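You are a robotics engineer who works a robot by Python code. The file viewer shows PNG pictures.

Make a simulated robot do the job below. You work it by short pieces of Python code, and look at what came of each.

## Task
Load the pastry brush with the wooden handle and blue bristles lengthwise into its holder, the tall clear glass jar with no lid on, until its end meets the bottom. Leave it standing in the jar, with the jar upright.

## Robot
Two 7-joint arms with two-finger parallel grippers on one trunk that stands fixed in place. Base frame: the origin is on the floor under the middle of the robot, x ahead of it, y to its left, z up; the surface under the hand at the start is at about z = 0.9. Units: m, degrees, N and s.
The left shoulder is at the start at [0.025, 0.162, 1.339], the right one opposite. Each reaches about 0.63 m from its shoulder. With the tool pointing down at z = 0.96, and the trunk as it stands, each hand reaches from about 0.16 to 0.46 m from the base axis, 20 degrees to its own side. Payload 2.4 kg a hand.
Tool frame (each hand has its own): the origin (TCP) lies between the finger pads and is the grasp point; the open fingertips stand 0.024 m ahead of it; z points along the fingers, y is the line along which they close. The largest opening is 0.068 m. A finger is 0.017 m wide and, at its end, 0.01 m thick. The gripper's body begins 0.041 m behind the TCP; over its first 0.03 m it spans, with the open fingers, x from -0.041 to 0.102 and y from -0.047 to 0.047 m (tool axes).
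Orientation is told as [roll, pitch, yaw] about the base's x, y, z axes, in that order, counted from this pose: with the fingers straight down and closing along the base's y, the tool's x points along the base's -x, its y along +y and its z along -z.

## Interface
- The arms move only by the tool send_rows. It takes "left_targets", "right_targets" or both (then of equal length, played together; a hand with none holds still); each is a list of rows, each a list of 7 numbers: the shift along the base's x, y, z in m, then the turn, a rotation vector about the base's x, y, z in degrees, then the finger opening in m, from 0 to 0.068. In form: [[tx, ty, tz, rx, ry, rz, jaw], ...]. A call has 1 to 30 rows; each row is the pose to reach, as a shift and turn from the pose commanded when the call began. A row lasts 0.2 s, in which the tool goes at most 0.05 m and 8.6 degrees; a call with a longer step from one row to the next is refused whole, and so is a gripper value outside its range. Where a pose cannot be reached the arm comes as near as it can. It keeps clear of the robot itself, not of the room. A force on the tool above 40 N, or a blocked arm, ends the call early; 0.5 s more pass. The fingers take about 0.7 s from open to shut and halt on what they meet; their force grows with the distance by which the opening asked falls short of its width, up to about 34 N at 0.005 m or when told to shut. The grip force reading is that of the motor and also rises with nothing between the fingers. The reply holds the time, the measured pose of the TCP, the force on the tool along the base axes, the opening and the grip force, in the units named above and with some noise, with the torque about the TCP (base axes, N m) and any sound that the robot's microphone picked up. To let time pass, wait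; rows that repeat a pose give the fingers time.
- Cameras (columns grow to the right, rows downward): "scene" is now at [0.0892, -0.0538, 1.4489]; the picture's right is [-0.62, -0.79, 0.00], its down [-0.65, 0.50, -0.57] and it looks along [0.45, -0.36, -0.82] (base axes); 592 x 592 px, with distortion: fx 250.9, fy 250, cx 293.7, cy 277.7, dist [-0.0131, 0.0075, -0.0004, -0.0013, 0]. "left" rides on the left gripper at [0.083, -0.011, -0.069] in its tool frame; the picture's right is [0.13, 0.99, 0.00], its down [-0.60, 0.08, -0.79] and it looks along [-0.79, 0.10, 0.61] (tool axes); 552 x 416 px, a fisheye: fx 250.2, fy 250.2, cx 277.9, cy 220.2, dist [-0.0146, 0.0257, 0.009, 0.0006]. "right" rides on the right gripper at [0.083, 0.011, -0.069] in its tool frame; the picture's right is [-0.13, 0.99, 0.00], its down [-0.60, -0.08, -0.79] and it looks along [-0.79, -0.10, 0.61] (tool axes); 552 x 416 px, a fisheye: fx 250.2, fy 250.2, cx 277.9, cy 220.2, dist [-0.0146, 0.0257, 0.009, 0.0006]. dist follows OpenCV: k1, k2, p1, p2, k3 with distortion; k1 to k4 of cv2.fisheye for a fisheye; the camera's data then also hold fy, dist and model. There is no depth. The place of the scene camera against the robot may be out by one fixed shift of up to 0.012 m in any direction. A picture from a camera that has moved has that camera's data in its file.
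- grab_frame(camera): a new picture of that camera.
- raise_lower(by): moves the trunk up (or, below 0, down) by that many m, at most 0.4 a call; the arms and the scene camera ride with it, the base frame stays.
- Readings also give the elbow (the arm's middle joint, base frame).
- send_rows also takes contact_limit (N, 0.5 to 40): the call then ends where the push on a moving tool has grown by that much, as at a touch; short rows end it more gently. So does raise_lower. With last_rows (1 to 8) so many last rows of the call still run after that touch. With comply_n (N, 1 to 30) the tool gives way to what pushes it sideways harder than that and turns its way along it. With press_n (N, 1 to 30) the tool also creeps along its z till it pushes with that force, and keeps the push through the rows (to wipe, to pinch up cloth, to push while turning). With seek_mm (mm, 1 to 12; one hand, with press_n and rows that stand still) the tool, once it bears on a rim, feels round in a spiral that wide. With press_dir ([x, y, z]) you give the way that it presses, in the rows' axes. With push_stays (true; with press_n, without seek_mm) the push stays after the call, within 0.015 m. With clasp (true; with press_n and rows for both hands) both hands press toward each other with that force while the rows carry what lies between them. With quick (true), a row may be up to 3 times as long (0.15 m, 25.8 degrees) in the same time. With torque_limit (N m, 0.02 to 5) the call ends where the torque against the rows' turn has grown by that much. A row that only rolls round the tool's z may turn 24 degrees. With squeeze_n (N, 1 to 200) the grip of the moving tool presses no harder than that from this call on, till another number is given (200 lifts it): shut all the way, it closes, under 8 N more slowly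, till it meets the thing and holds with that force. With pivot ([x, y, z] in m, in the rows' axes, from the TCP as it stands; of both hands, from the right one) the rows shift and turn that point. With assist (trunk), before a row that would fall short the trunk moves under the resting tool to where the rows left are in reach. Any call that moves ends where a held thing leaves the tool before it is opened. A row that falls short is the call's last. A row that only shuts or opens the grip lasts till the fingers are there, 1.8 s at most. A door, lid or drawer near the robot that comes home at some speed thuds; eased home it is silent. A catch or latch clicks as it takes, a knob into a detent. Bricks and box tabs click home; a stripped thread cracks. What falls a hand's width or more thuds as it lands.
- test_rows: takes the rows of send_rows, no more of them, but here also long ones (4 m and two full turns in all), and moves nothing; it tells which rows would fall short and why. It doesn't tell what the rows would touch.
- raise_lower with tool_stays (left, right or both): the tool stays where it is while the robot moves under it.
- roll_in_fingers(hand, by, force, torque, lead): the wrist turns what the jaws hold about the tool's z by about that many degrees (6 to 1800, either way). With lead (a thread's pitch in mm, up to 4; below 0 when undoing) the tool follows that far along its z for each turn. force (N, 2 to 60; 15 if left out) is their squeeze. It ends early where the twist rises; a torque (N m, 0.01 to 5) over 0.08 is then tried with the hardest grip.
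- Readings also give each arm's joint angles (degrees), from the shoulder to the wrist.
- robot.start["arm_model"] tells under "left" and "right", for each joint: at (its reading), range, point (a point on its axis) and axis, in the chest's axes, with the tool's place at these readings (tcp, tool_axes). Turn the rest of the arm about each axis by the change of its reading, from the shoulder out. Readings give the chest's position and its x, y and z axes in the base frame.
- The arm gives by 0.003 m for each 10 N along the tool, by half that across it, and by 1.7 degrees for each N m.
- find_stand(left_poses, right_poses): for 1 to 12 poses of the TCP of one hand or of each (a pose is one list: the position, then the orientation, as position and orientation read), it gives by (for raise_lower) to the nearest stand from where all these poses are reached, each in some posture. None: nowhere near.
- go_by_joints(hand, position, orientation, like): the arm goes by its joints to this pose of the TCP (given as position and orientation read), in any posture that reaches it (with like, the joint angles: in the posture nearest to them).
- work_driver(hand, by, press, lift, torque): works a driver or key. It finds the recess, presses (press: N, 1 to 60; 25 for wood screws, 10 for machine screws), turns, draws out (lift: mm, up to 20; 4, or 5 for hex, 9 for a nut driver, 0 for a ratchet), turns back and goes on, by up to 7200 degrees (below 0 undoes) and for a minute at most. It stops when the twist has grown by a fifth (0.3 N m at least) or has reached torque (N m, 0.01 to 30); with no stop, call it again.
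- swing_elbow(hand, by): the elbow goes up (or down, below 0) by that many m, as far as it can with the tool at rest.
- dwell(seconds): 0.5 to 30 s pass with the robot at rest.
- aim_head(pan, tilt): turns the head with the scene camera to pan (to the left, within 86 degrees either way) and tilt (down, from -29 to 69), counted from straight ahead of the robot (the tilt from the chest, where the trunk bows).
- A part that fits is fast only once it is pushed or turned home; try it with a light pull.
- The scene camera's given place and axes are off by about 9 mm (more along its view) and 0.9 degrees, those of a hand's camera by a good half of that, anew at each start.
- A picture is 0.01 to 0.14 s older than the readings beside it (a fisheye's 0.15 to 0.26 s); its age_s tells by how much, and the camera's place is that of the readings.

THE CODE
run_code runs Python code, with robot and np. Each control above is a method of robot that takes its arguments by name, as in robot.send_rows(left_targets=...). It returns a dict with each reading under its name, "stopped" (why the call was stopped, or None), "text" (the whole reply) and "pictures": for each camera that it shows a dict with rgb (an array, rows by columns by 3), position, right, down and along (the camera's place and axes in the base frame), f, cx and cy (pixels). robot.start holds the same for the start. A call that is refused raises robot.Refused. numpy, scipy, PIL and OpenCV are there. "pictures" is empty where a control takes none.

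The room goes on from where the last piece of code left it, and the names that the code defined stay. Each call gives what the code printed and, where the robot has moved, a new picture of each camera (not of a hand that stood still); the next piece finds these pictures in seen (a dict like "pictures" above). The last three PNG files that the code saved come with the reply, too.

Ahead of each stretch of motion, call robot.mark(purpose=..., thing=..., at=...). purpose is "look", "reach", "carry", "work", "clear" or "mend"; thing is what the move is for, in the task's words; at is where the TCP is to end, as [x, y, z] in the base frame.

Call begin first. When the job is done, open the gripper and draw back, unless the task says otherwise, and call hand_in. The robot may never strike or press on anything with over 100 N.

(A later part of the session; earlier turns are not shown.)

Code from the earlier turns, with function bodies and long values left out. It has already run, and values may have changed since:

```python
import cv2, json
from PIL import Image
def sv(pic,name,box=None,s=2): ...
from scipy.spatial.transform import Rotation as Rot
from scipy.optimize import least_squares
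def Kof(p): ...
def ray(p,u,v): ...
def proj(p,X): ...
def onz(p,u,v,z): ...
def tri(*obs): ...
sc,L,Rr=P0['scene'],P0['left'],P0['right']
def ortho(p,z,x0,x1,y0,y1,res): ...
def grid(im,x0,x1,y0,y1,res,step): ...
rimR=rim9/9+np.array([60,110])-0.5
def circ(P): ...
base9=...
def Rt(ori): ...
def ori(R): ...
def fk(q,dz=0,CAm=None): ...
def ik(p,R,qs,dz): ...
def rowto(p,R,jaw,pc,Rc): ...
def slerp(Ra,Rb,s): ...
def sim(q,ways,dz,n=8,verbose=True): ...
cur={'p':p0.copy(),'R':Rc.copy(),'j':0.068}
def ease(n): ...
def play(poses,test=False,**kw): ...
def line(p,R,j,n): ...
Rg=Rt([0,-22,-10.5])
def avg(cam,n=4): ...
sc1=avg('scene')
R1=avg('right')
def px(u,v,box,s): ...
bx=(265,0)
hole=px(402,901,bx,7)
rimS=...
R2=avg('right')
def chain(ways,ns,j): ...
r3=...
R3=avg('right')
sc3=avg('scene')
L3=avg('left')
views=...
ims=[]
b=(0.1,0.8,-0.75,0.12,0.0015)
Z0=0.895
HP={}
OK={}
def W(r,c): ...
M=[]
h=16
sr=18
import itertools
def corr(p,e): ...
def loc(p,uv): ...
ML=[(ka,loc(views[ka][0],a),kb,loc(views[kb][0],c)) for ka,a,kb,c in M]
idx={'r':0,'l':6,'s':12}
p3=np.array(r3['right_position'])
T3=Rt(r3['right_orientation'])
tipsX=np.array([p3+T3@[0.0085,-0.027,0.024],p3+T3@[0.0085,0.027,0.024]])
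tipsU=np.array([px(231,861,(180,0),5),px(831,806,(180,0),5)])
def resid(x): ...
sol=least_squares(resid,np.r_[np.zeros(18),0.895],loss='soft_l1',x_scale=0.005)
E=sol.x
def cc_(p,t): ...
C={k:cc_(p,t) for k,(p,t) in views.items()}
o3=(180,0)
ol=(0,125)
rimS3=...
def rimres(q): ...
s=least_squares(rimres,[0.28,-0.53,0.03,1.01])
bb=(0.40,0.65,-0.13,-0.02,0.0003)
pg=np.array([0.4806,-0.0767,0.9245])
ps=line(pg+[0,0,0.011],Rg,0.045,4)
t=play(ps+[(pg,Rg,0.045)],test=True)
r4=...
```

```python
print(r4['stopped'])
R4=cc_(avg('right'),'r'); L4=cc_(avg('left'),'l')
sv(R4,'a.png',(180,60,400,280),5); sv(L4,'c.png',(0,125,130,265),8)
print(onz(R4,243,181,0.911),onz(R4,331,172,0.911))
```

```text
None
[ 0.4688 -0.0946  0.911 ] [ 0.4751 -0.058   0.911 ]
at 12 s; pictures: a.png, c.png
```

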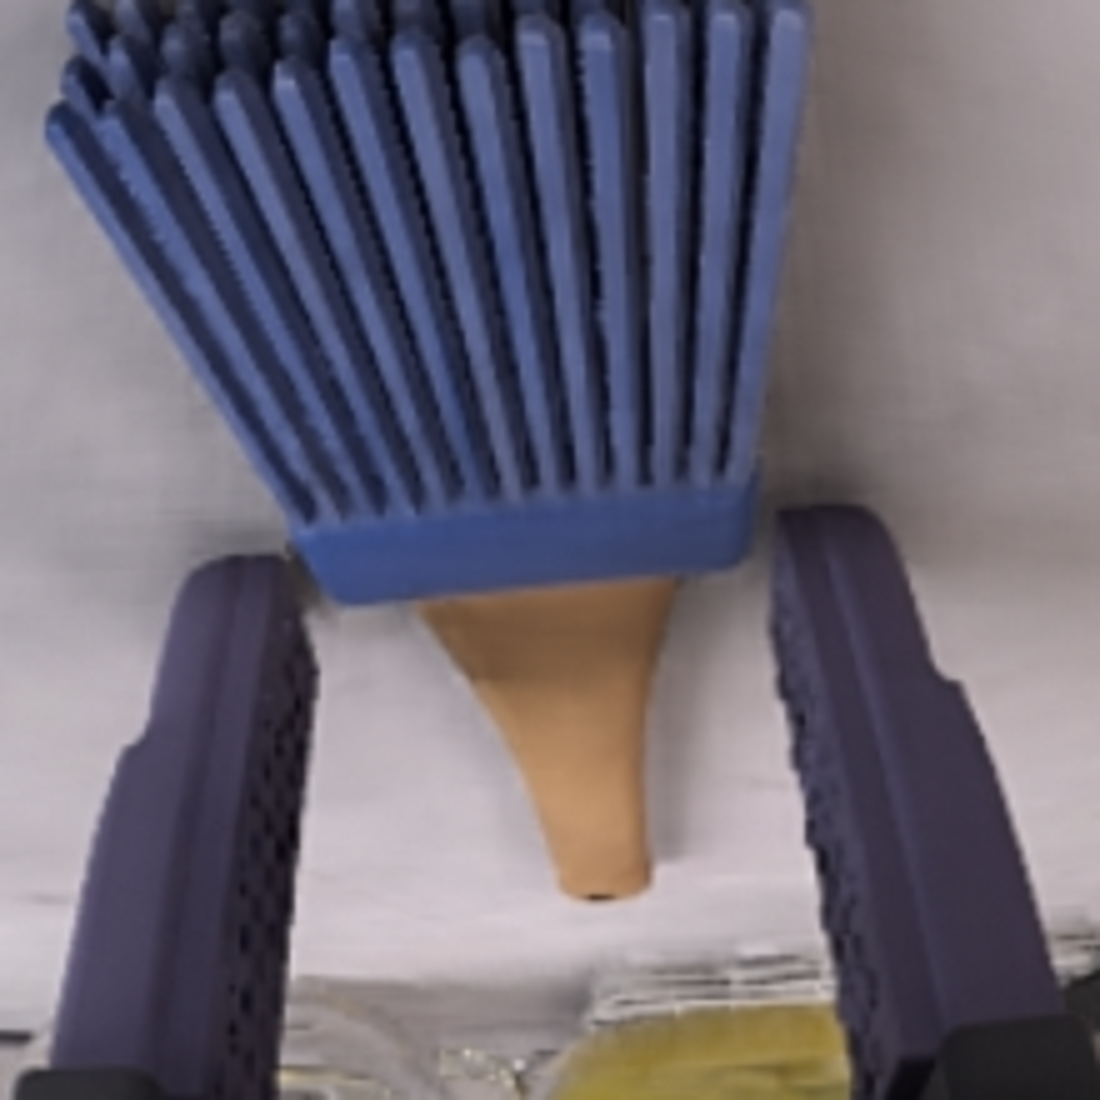

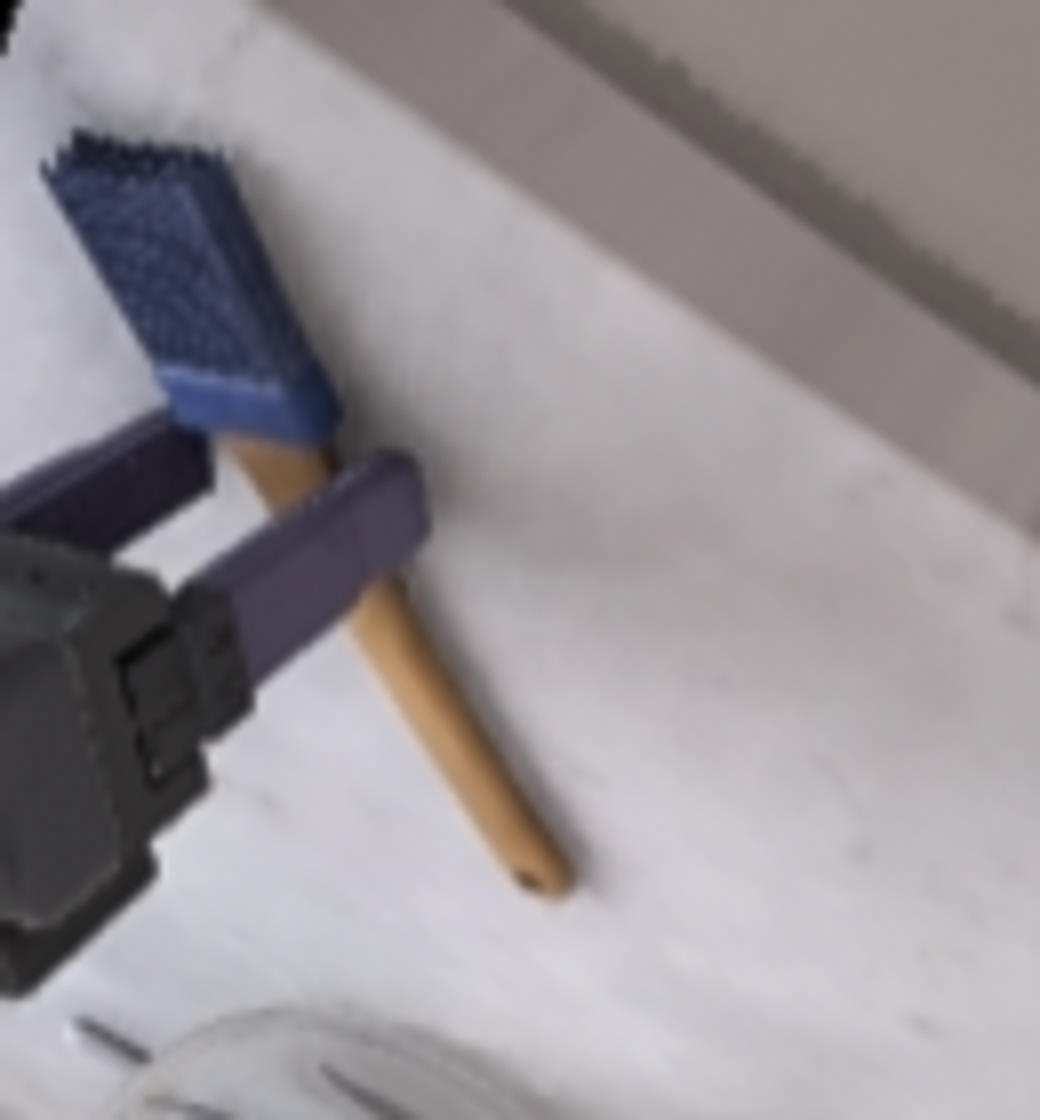

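```python
pg2=np.array([0.4795,-0.0765,0.9258])
robot.mark(purpose='reach',thing='pastry brush',at=pg2.tolist())
r5=play([(pg2,Rg,0.0)]*4,squeeze_n=25)
L5=cc_(avg('left'),'l'); R5=cc_(avg('right'),'r'); sv(R5,'a.png',(180,60,400,280),4); sv(L5,'c.png',(0,125,130,265),6)
```

```text
clock: 13.4
left_position: [0.3786, 0.2527, 1.0144]
left_orientation: [-0.1, 0.1, 0.0]
left_ft_force: [-0.1, 0.7, 0.0]
left_mean force: [0.1, -0.27, 0.03]
left_torque: [0.03, -0.01, 0.0]
left_opening: 0.0679
left_grip_force: 0.0
left_joint angles: [58.4, 50.9, -39.7, 95.4, 69.1, -111.9, 30.7]
left_elbow: [0.1799, 0.3364, 1.106]
right_position: [0.4793, -0.0751, 0.9269]
right_orientation: [0.2, -21.9, -10.8]
right_ft_force: [0.2, -0.3, -0.8]
right_mean force: [-0.03, -0.08, -0.19]
right_torque: [-0.01, 0.02, 0.0]
right_opening: 0.0301
right_grip_force: 19.9
right_joint angles: [54.5, 11.5, -46.6, 72.1, 25.3, -88.5, 48.3]
right_elbow: [0.2316, -0.1894, 1.049]
right joints allow a turn about the tool's z of: [160.0, -240.0]
trunk travel left (down, up): [-0.402, 0.448]
chest position: [0.0208, 0.0006, 1.1885]
chest axes: [[0.9977, -0.0001, -0.0679], [0.0, 1.0, -0.0012], [0.0679, 0.0012, 0.9977]]
head pan, tilt: [-38.1, 54.8]
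at 13 s; pictures: scene, right, a.png, c.png
```

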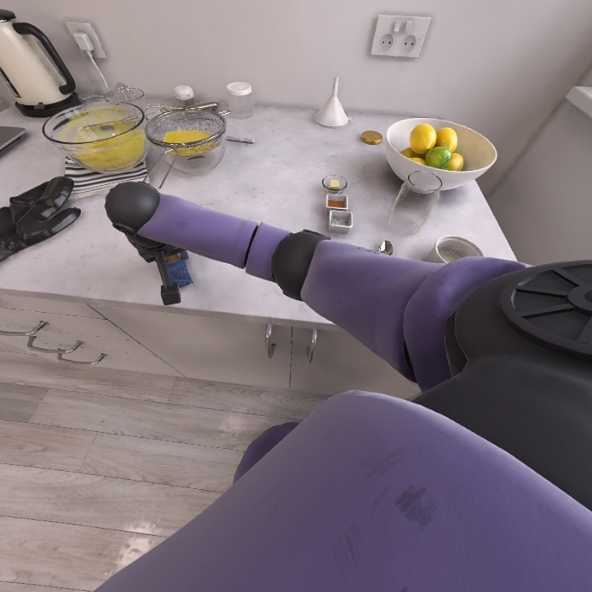

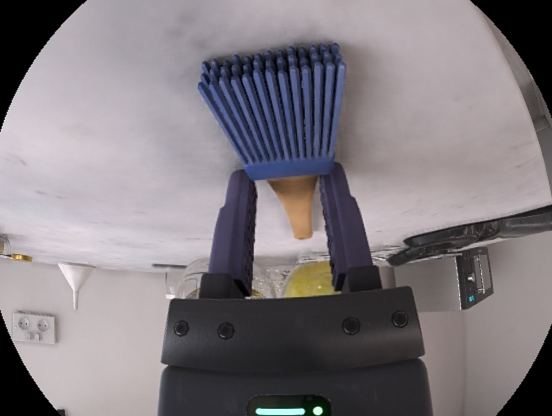

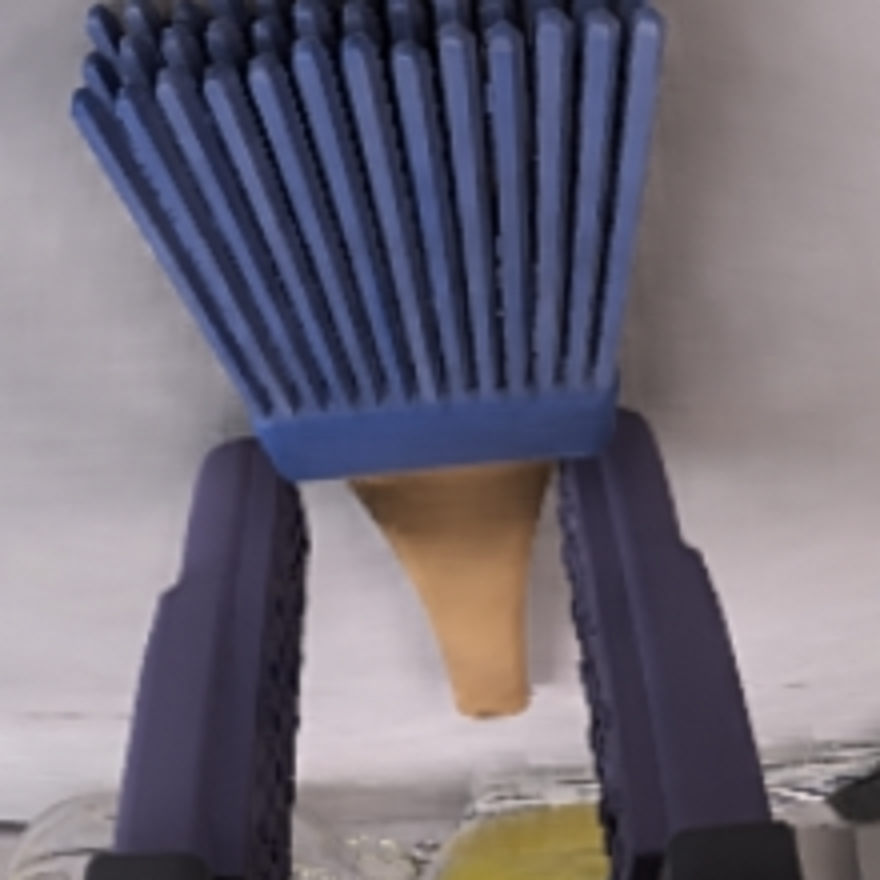

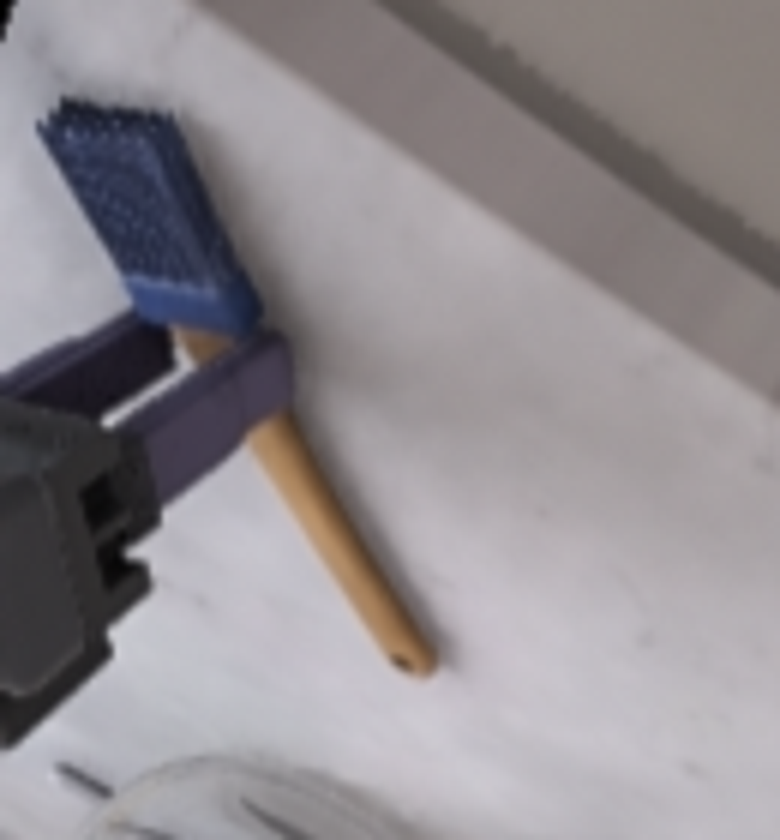

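```python
r=robot.dwell(seconds=0.5); print({k:v for k,v in r.items() if k.startswith('right') or k=='clock'})
L5=cc_(avg('left'),'l'); R5=cc_(avg('right'),'r'); sv(R5,'a.png',(220,130,360,270),7); sv(L5,'c.png',(0,145,80,225),11)
```

```text
{'clock': 13.9, 'right_position': [0.4793, -0.0751, 0.9269], 'right_orientation': [0.2, -21.9, -10.8], 'right_ft_force': [-0.1, -1.3, -1.4], 'right_mean force': [0.33, 0.27, -0.09], 'right_torque': [0.0, 0.0, -0.04], 'right_opening': 0.0301, 'right_grip_force': 19.9, 'right_joint angles': [54.5, 11.5, -46.6, 72.1, 25.3, -88.5, 48.3], 'right_elbow': [0.2316, -0.1894, 1.049]}
at 14 s; pictures: scene, a.png, c.png
```

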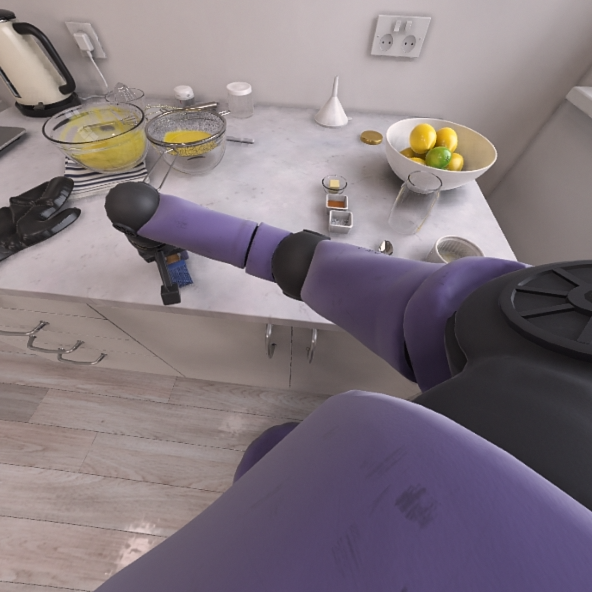

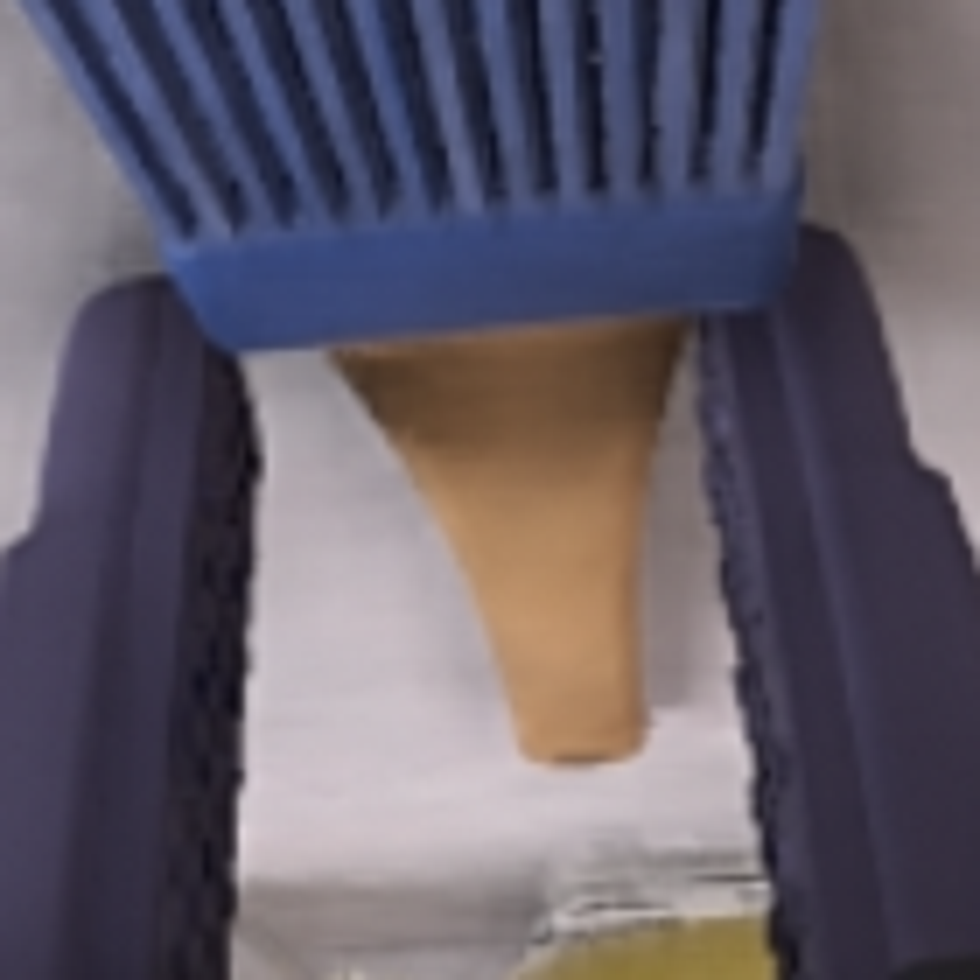

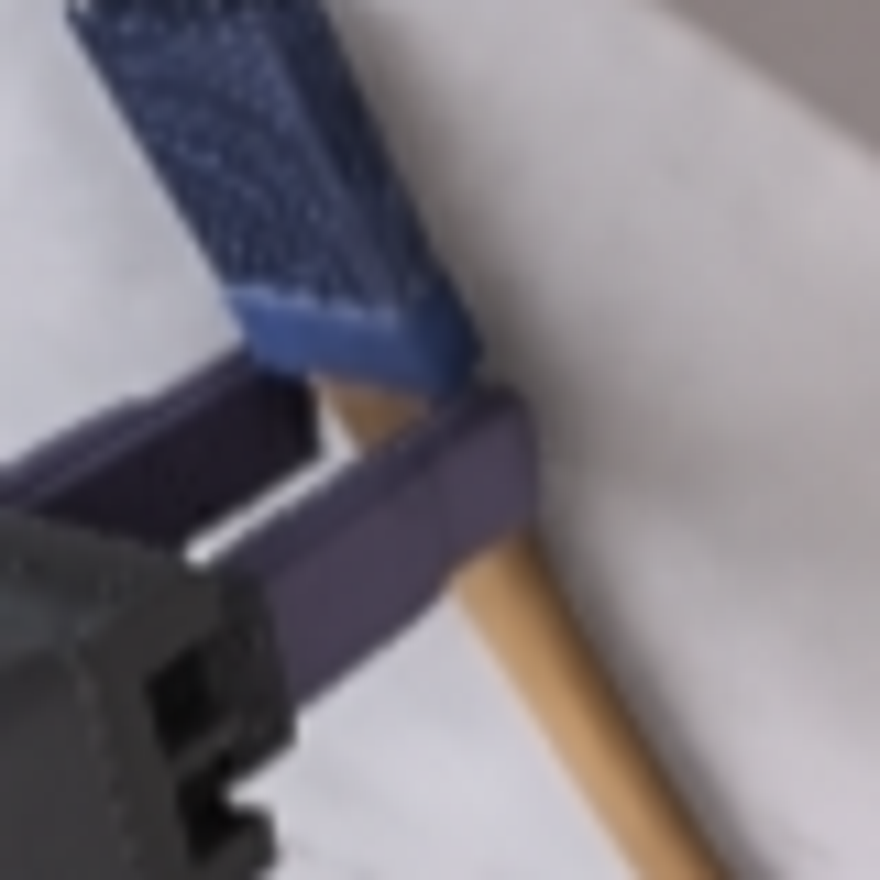

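```python
print(tri((C['sc'],173,245.5),(C['R2'],272,109.5),(C['R1'],327,155.5),(C['L'],67,192)))
bb=(0.55,0.80,-0.25,0.0,0.0007)
rowsI=[]
for z in (0.95,0.97,0.99):
    rowsI.append(np.hstack([grid(ortho(C[k],z,*bb),*bb,0.05) for k in ('sc','R2','R1','L')]))
Image.fromarray(np.vstack(rowsI)).save('a.png')
```

```text
(array([ 0.5652, -0.1024,  1.0008]), [0.0017, 0.0019, 0.0006, 0.0004])
at 14 s; pictures: a.png
```

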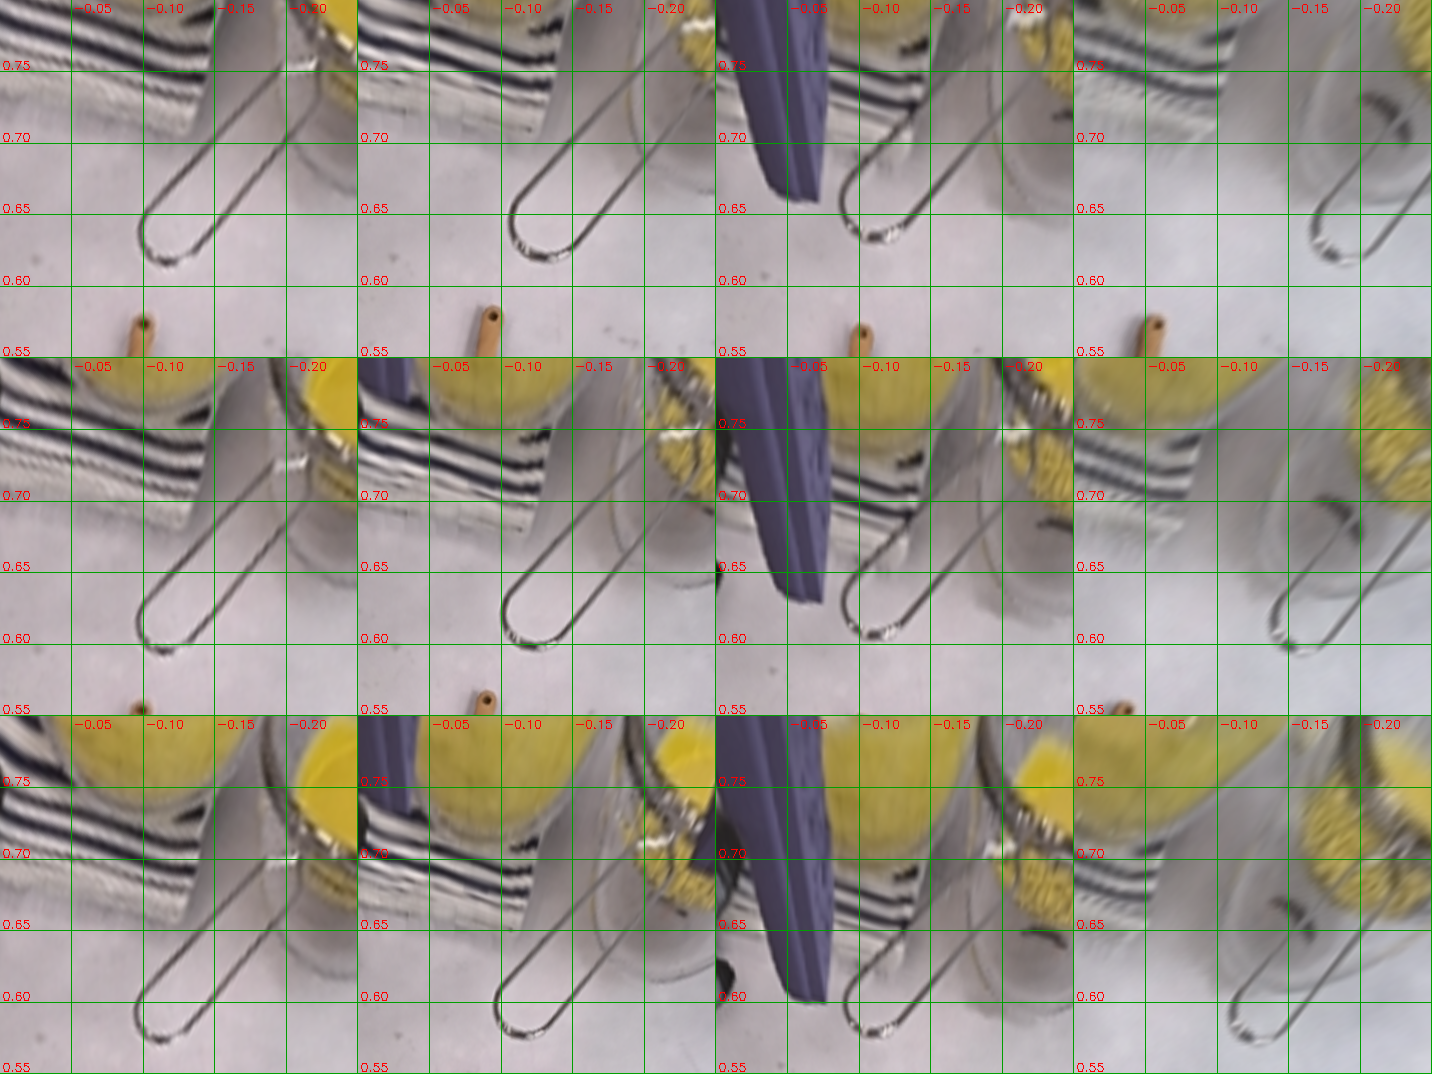

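```python
from scipy.interpolate import PchipInterpolator
pm=np.array(r['right_position']); Tm=Rt(r['right_orientation'])
endW=onz(R5,*px(582,766,(220,130),7),0.9085); print('end seen',endW)
endW=np.array([0.622,-0.103,0.905]); ferW=np.array([0.473,-0.0757,0.906])
Et=Tm.T@(endW-pm); Ft=Tm.T@(ferW-pm); ax=(Et-Ft)/np.linalg.norm(Et-Ft); print(Et,Ft,ax)
J=np.array([0.267,-0.525,1.017])
def Rins(yaw,lean): return Rt([0,90-22.3-lean,yaw])
def segd(P,a,c):
    a=np.array(a);c=np.array(c);t=np.clip((P-a)@(c-a)/((c-a)@(c-a)),0,1); return np.linalg.norm(P-a-t[:,None]*(c-a),axis=1).min()
body=np.array([[x,y,z] for x in (-0.041,0.03,0.102) for y in (-0.047,0,0.047) for z in (-0.041,-0.1)])
brush=np.array([Et-ax*s for s in np.linspace(0,0.211,22)])
def carry(yaw,n=24):
    Ri=Rins(yaw,3)
    kn=[0,0.12,0.36,0.62,0.84,1]
    Ep=PchipInterpolator(kn,np.array([cur['p']+Rg@Et,(0.607,-0.11,0.933),(0.52,-0.20,0.95),(0.415,-0.345,1.005),(0.315,-0.47,1.048),(J[0],J[1],1.046)]))
    fr=PchipInterpolator(kn,[0,0.04,0.34,0.68,0.93,1])
    out=[]
    for s in np.linspace(0,1,n+1)[1:]:
        R=slerp(Rg,Ri,float(fr(s))); out.append((Ep(s)-R@Et,R,0.0))
    return out
for yaw in (105,115):
    ps=carry(yaw); Ri=ps[-1][1]; Rf=Rins(yaw,9); pf=np.array([J[0],J[1],0.905])-Rf@Et
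    print(yaw,play(ps+[(ps[-1][0]+(pf-ps[-1][0])*s,slerp(Ri,Rf,s),0) for s in (.33,.66,1)]+[(pf-Rf[:,2]*d+[0,0,d*0.2],Rf,0.05) for d in (0.04,0.08)],test=True))
pp,RR=cur['p'],cur['R']
for p,R,_ in ps:
    B=p+brush@R.T; H=p+body@R.T
    print(p,B[0],'step %.3f %.1f'%(np.linalg.norm(p-pp),np.degrees(Rot.from_matrix(R@RR.T).magnitude())),'sieve %.3f %.3f'%(segd(B,(0.58,-0.113,1),(0.68,-0.19,1))-0.018,segd(H,(0.58,-0.113,1),(0.68,-0.19,1))-0.018),'low %.3f'%H[:,2].min()); pp,RR=p,R
```

```text
end seen [ 0.6289 -0.1017  0.9085]
[-0.1267 -0.0009  0.0745] [ 0.0134 -0.0018  0.0171] [-0.9253  0.006   0.3791]
105 every row is in reach
115 every row is in reach
[ 0.4759 -0.0789  0.9388] [ 0.6189 -0.1048  0.9163] step 0.014 1.0 sieve 0.067 0.069 low 0.939
[ 0.47   -0.0845  0.9512] [ 0.6132 -0.1072  0.9268] step 0.015 2.2 sieve 0.055 0.073 low 0.951
[ 0.4627 -0.0919  0.9605] [ 0.6061 -0.1105  0.9336] step 0.014 2.8 sieve 0.048 0.078 low 0.961
[ 0.4526 -0.1061  0.9688] [ 0.5958 -0.1181  0.9374] step 0.019 4.6 sieve 0.043 0.085 low 0.971
[ 0.4399 -0.1285  0.9785] [ 0.5818 -0.1313  0.9402] step 0.028 6.8 sieve 0.043 0.097 low 0.983
[ 0.4265 -0.1558  0.9898] [ 0.5655 -0.1484  0.9423] step 0.032 8.2 sieve 0.050 0.113 low 0.998
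[ 0.4139 -0.1848  1.0025] [ 0.548  -0.1678  0.9446] step 0.034 8.8 sieve 0.066 0.132 low 1.016
[ 0.4029 -0.2128  1.016 ] [ 0.5306 -0.1877  0.9475] step 0.033 8.6 sieve 0.086 0.152 low 1.036
[ 0.3936 -0.2378  1.03  ] [ 0.5143 -0.2069  0.9518] step 0.030 7.8 sieve 0.106 0.172 low 1.044
[ 0.3856 -0.263   1.0462] [ 0.4981 -0.2277  0.9584] step 0.031 7.7 sieve 0.129 0.194 low 1.054
[ 0.3782 -0.2886  1.0643] [ 0.4817 -0.2505  0.967 ] step 0.032 7.9 sieve 0.154 0.217 low 1.066
[ 0.3714 -0.3139  1.0832] [ 0.465  -0.2746  0.9767] step 0.032 7.9 sieve 0.182 0.242 low 1.080
[ 0.3648 -0.3382  1.1019] [ 0.4479 -0.2993  0.987 ] step 0.031 7.8 sieve 0.211 0.264 low 1.094
[ 0.3579 -0.3609  1.1194] [ 0.4306 -0.3239  0.997 ] step 0.029 7.6 sieve 0.240 0.285 low 1.107
[ 0.3503 -0.3815  1.1348] [ 0.4128 -0.3478  1.006 ] step 0.027 7.3 sieve 0.270 0.305 low 1.120
[ 0.3418 -0.4013  1.1503] [ 0.3938 -0.3725  1.0159] step 0.027 7.5 sieve 0.302 0.324 low 1.133
[ 0.3322 -0.4207  1.1659] [ 0.3736 -0.3981  1.0267] step 0.027 7.7 sieve 0.335 0.344 low 1.146
[ 0.3217 -0.4387  1.1795] [ 0.3534 -0.4233  1.0367] step 0.025 7.3 sieve 0.368 0.364 low 1.159
[ 0.3107 -0.455   1.1893] [ 0.3343 -0.4468  1.0444] step 0.022 6.4 sieve 0.399 0.384 low 1.168
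[ 0.2996 -0.4694  1.1939] [ 0.3174 -0.4671  1.0479] step 0.019 4.9 sieve 0.425 0.401 low 1.173
[ 0.2891 -0.482   1.1944] [ 0.3029 -0.4843  1.048 ] step 0.016 3.6 sieve 0.448 0.416 low 1.174
[ 0.2792 -0.4934  1.1943] [ 0.2896 -0.4998  1.0478] step 0.015 3.1 sieve 0.468 0.429 low 1.174
[ 0.2697 -0.5038  1.1937] [ 0.2776 -0.5135  1.0472] step 0.014 2.4 sieve 0.486 0.442 low 1.174
[ 0.2606 -0.5134  1.1924] [ 0.267 -0.525  1.046] step 0.013 1.4 sieve 0.501 0.454 low 1.173
at 14 s; pictures: scene
```

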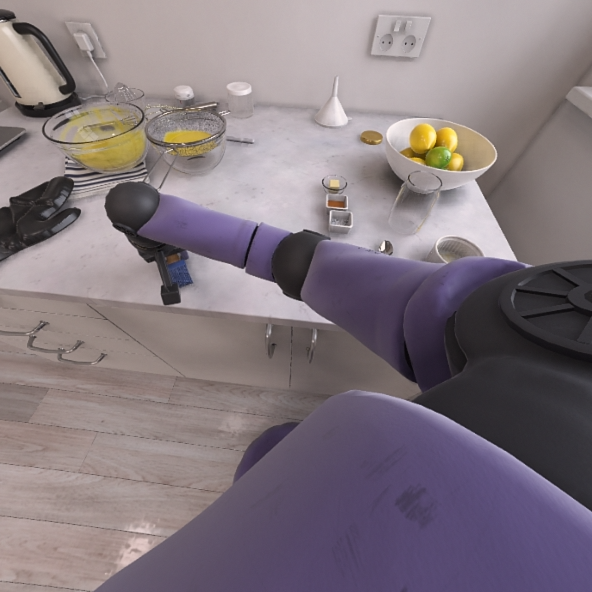

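```python
YAW=113
ps=carry(YAW,27)
def woodtip(p):
    a=p['rgb'][185:262,268:326].astype(float); m=(a[...,0]-a[...,2]>40)&(a[...,0]-a[...,1]>22)
    ys,xs=np.nonzero(m); return np.array([xs.mean()+268,np.percentile(ys,98)+185,m.sum()]) if len(xs) else np.zeros(3)
w0=woodtip(R5)
t=play(ps,test=True); print(t)
def brief(r): print({k:v for k,v in r.items() if k.startswith('right') or k in('clock','stopped')})
if 'every row' in t:
    robot.mark(purpose='carry',thing='pastry brush',at=ps[-1][0].tolist())
    ra=play(ps[:3]); w1=woodtip(ra['pictures']['right'] if 'right' in ra['pictures'] else robot.grab_frame(camera='right')['pictures']['right']); print(w0,w1)
    if not ra['stopped'] and ra['right_opening']>0.018 and np.abs(w1-w0)[:2].max()<6:
        r6=play(ps[3:])
```

```text
every row is in reach
clock: 15.1
left_position: [0.3788, 0.2528, 1.0143]
left_orientation: [-0.2, 0.2, 0.0]
left_ft_force: [0.0, 0.7, -0.5]
left_torque: [-0.01, 0.05, 0.04]
left_opening: 0.0679
left_grip_force: 0.1
left_joint angles: [58.4, 50.9, -39.7, 95.3, 69.1, -111.9, 30.6]
left_elbow: [0.1799, 0.3364, 1.106]
right_position: [0.465, -0.0883, 0.9582]
right_orientation: [-3.5, -20.0, -5.9]
right_ft_force: [-0.1, -1.4, -0.2]
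right_torque: [-0.04, 0.02, 0.02]
right_opening: 0.0245
right_grip_force: 17.9
right_joint angles: [56.3, 14.8, -45.9, 80.3, 28.5, -98.3, 45.1]
right_elbow: [0.2334, -0.2048, 1.0588]
right joints allow a turn about the tool's z of: [170.0, -240.0]
trunk travel left (down, up): [-0.402, 0.448]
chest position: [0.0209, 0.0006, 1.1885]
chest axes: [[0.9977, -0.0001, -0.068], [0.0, 1.0, -0.0012], [0.068, 0.0012, 0.9977]]
head pan, tilt: [-38.1, 54.8]
[ 297.309  236.48  1427.   ] [ 289.8  227.  1070. ]
at 15 s; pictures: scene, right
```

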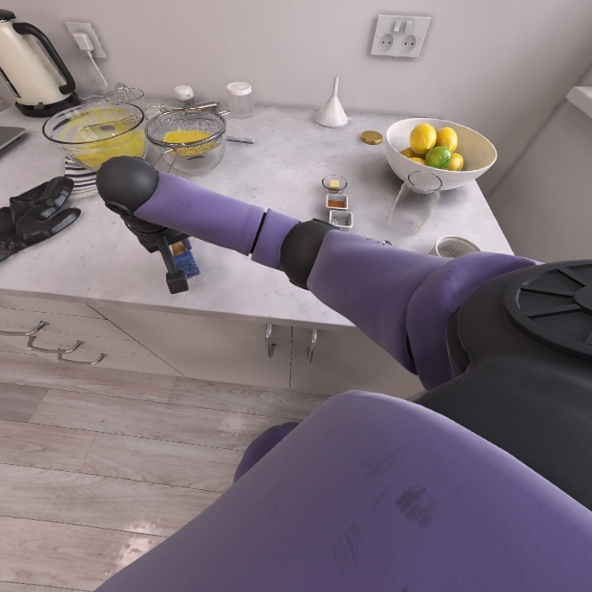

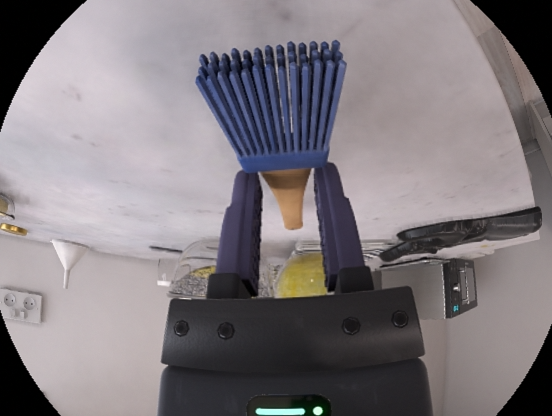

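```python
g=robot.grab_frame(camera='right'); brief(g); print(woodtip(g['pictures']['right']))
L6=cc_(avg('left'),'l'); R6=cc_(avg('right'),'r'); S6=cc_(avg('scene'),'s'); print(woodtip(R6))
sv(R6,'a.png',(220,130,360,270),7); sv(L6,'c.png',(0,135,120,255),9)
```

```text
{'stopped': None}
[ 289.7863  227.     1067.    ]
[ 289.805  227.    1072.   ]
at 15 s; pictures: a.png, c.png
```

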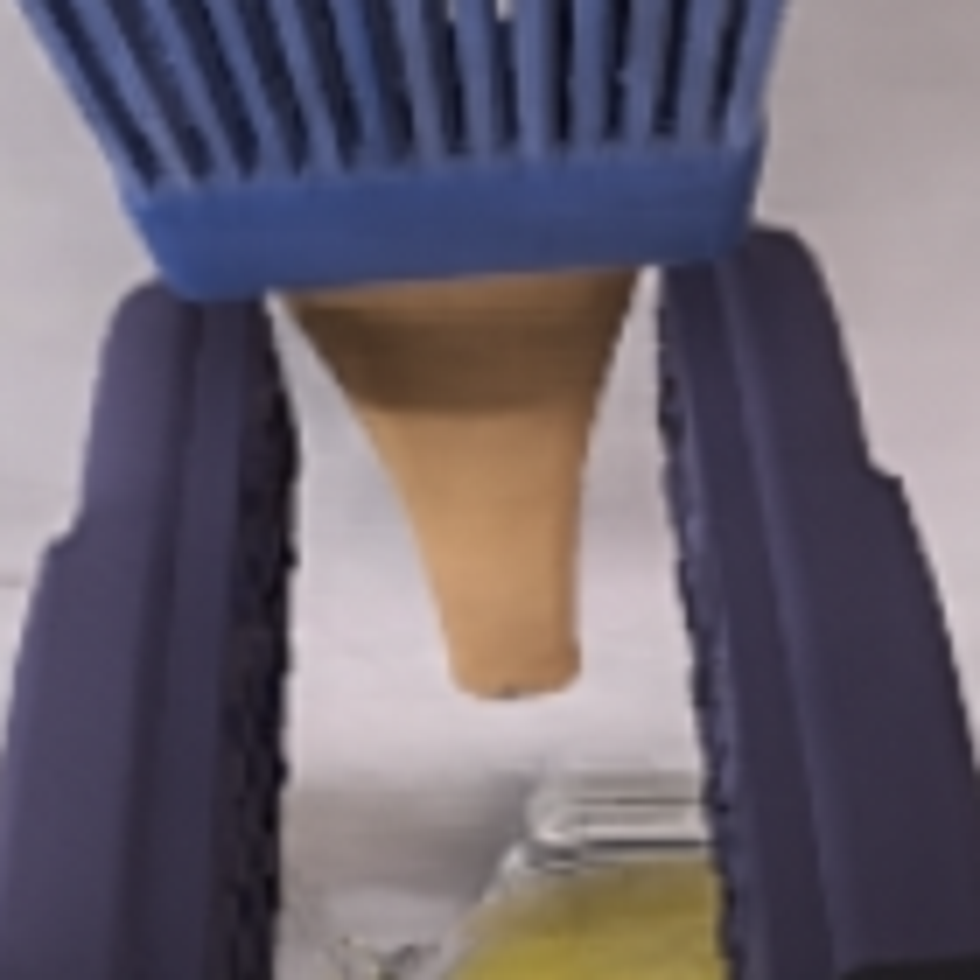

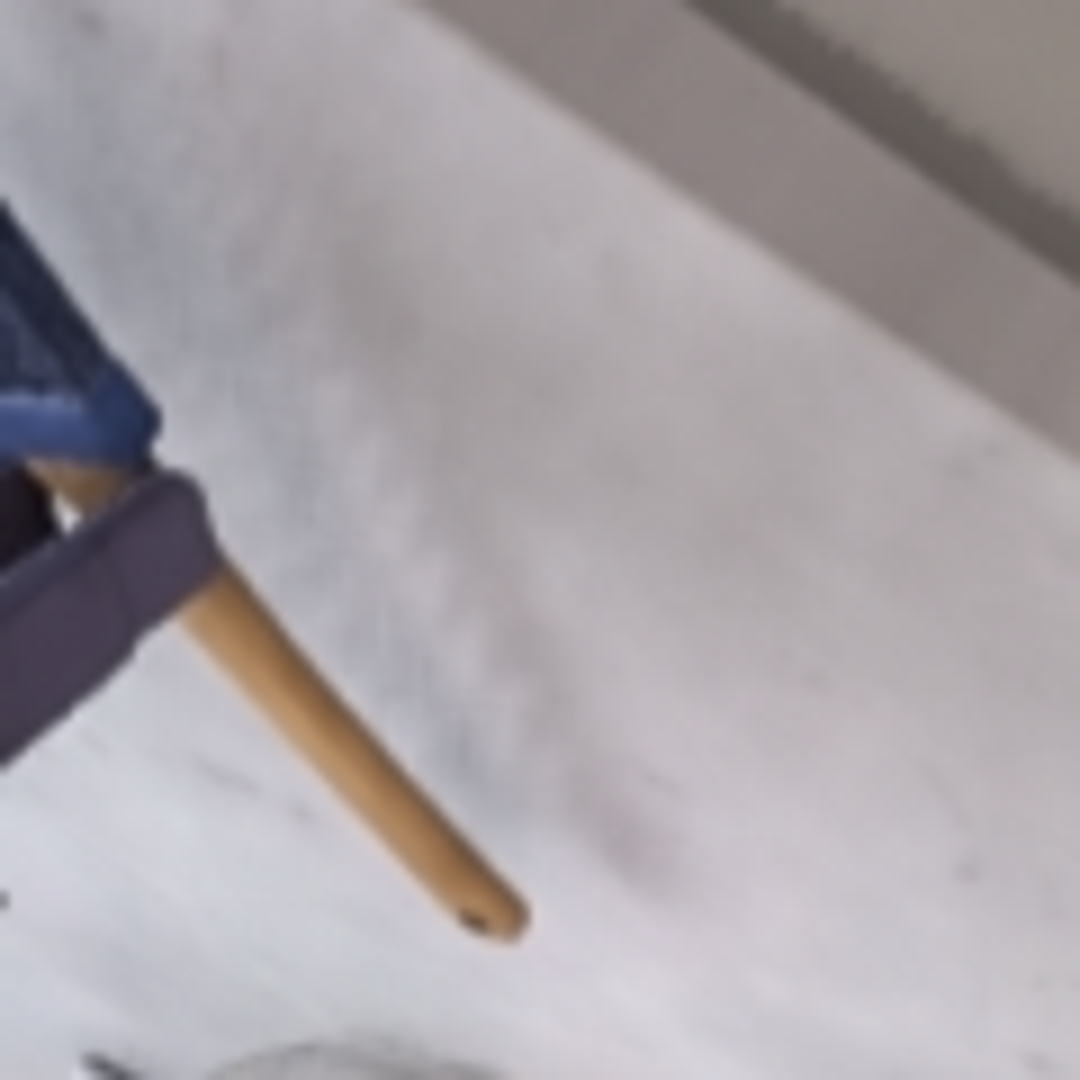

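```python
r=robot.dwell(seconds=1.5); brief(r)
R7=cc_(avg('right'),'r')
def shift(a,b_,box):
    A=cv2.cvtColor(a['rgb'],cv2.COLOR_RGB2GRAY)[box[1]:box[3],box[0]:box[2]].astype(np.float32); B=cv2.cvtColor(b_['rgb'],cv2.COLOR_RGB2GRAY)[box[1]:box[3],box[0]:box[2]].astype(np.float32)
    return cv2.findTransformECC(A,B,np.eye(2,3,dtype=np.float32),cv2.MOTION_TRANSLATION)[1][:,2]
print(shift(R6,R7,(190,35,350,110)),shift(R6,R7,(255,135,315,185)),shift(R6,R7,(272,205,312,240)))
pm=np.array(r['right_position']); Tm=Rt(r['right_orientation'])
hW,e=tri((R6,*px(512,691,(220,130),7)),(L6,*px(474,919,(0,135),9))); print(hW,e,Tm.T@(hW-pm))
fW,e=tri((R6,*px(735,255,(220,130),7)),(L6,*px(118,465,(0,135),9))); print(fW,e,Tm.T@(fW-pm))
```

```text
{'stopped': None, 'clock': 16.6, 'right_position': [0.4649, -0.0883, 0.9581], 'right_orientation': [-3.5, -20.0, -5.9], 'right_ft_force': [-0.1, -0.8, -0.6], 'right_mean force': [-0.12, 0.14, -0.34], 'right_torque': [-0.02, 0.05, 0.01], 'right_opening': 0.0245, 'right_grip_force': 17.6, 'right_joint angles': [56.2, 14.8, -45.9, 80.4, 28.5, -98.3, 45.1], 'right_elbow': [0.2334, -0.2048, 1.0588]}
[-0.0206  0.1504] [0.0078 0.03  ] [-0.0014 -0.0486]
[ 0.5987 -0.1134  0.9258] [0.0008, 0.0008] [-0.1165 -0.0065  0.0773]
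[ 0.4594 -0.0725  0.939 ] [0.0001, 0.0001] [0.0132 0.0161 0.0146]
at 17 s; pictures: scene
```

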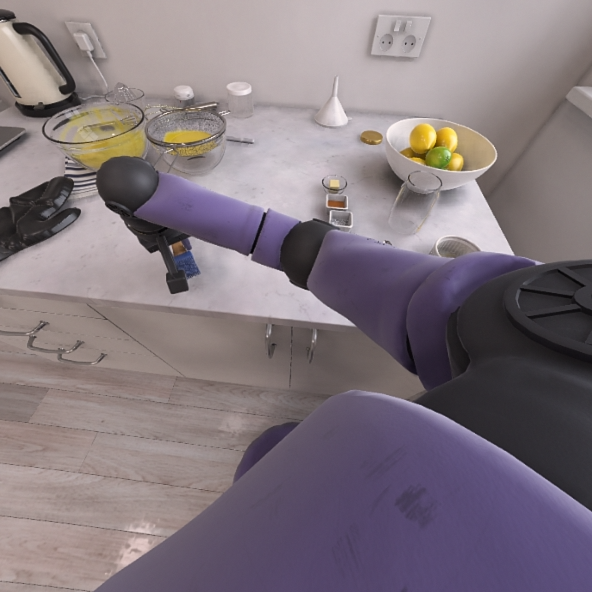

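```python
Et=np.array([-0.1218,-0.0067,0.0836]); Ft=np.array([0.0155,-0.001,0.0196]); ax=(Et-Ft)/np.linalg.norm(Et-Ft)
def Rins(yaw,lean):
    u=np.array([np.sin(np.radians(yaw-90)),-np.cos(np.radians(yaw-90)),0]); l=np.radians(lean)
    aW=-np.cos(l)*np.array([0,0,1.])-np.sin(l)*u; nW=np.cos(l)*u-np.sin(l)*np.array([0,0,1.])
    nT=np.array([0,0,1.])-ax[2]*ax; nT/=np.linalg.norm(nT)
    return np.stack([aW,nW,np.cross(aW,nW)],1)@np.stack([ax,nT,np.cross(ax,nT)],1).T
Ri=Rins(YAW,2); pi_=np.array([J[0],J[1],1.044])-Ri@Et
rest=ps[3:]; dR=Rot.from_matrix(Ri@rest[-1][1].T).as_rotvec(); dp=pi_-rest[-1][0]; print(ori(Ri),pi_,np.degrees(dR),dp)
rest=[(p+dp*s,Rot.from_rotvec(dR*s).as_matrix()@R,0.0) for (p,R,_),s in zip(rest,ease(len(rest)))]
print(np.array([p+R@Et for p,R,_ in rest])[::3])
Rf=Rins(YAW,9); pf=np.array([J[0],J[1],0.905])-Rf@Et
t=play(rest+[(pi_+(pf-pi_)*s,slerp(Ri,Rf,s),0) for s in (.33,.66,1)],test=True); print(t)
if 'every row' in t:
    robot.mark(purpose='carry',thing='pastry brush',at=pi_.tolist())
    r6=play(rest)
```

```text
[  4.6595  62.9304 118.2297] [ 0.258  -0.508   1.1906] [0.7057 2.6181 1.0472] [-0.003   0.0052 -0.0018]
[[ 0.5985 -0.1202  0.9261]
 [ 0.5591 -0.1602  0.934 ]
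 [ 0.5137 -0.2131  0.9439]
 [ 0.4705 -0.2717  0.9666]
 [ 0.4253 -0.336   0.995 ]
 [ 0.3753 -0.3999  1.0227]
 [ 0.3247 -0.4609  1.0449]
 [ 0.2869 -0.5037  1.0457]]
every row is in reach
clock: 22.5
left_position: [0.3774, 0.2513, 1.0151]
left_orientation: [0.0, 0.1, 0.0]
left_ft_force: [-0.7, -0.5, 0.4]
left_torque: [0.04, -0.05, 0.0]
left_opening: 0.0679
left_grip_force: 0.1
left_joint angles: [58.6, 50.7, -40.1, 94.7, 68.9, -111.6, 30.3]
left_elbow: [0.183, 0.3357, 1.1106]
right_position: [0.2593, -0.5083, 1.1919]
right_orientation: [4.3, 62.8, 117.9]
right_ft_force: [-0.1, 0.4, -0.6]
right_torque: [0.01, 0.02, -0.03]
right_opening: 0.0245
right_grip_force: 17.6
right_joint angles: [126.5, 106.0, -95.0, 120.1, 33.3, -96.4, -119.8]
right_elbow: [0.0032, -0.3971, 1.1625]
right joints allow a turn about the tool's z of: [300.0, -50.0]
trunk travel left (down, up): [-0.402, 0.448]
chest position: [0.0199, -0.0011, 1.1901]
chest axes: [[0.9978, 0.0, -0.0659], [0.0, 1.0, 0.0009], [0.0659, -0.0009, 0.9978]]
head pan, tilt: [-38.1, 54.8]
at 23 s; pictures: scene, right
```

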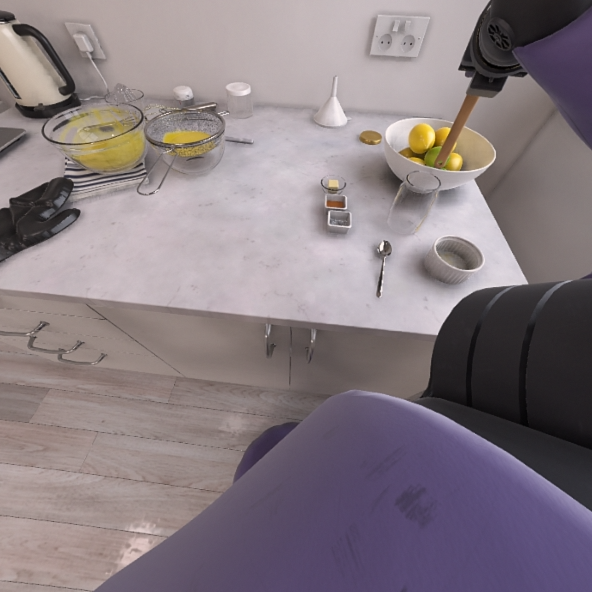

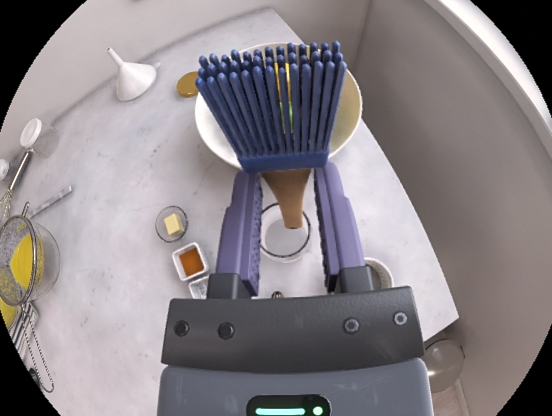

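```python
R8=cc_(avg('right'),'r'); S8=cc_(avg('scene'),'s')
pm=np.array(r6['right_position']); Tm=Rt(r6['right_orientation'])
def over(p,box,s,name,pts):
    im=np.array(Image.fromarray(p['rgb']).crop(box).resize(((box[2]-box[0])*s,(box[3]-box[1])*s),Image.BICUBIC))
    for X,col in pts:
        for u,v in proj(p,X): cv2.circle(im,(int((u+.5-box[0])*s),int((v+.5-box[1])*s)),2,col,-1)
    Image.fromarray(im).save(name)
def ring(c,r,z): return np.array([[c[0]+r*np.cos(a),c[1]+r*np.sin(a),z] for a in np.linspace(0,2*np.pi,24)])
pts=[(ring(J,0.030,1.017),(255,0,0)),(ring(J,0.032,0.901),(0,0,255)),(np.array([pm+Tm@(Et-ax*s) for s in (0,0.05,0.1)]),(0,255,0))]
over(R8,(235,175,335,275),10,'a.png',pts); over(S8,(370,80,510,245),7,'b.png',pts)
```

```text
at 23 s; pictures: a.png, b.png
```

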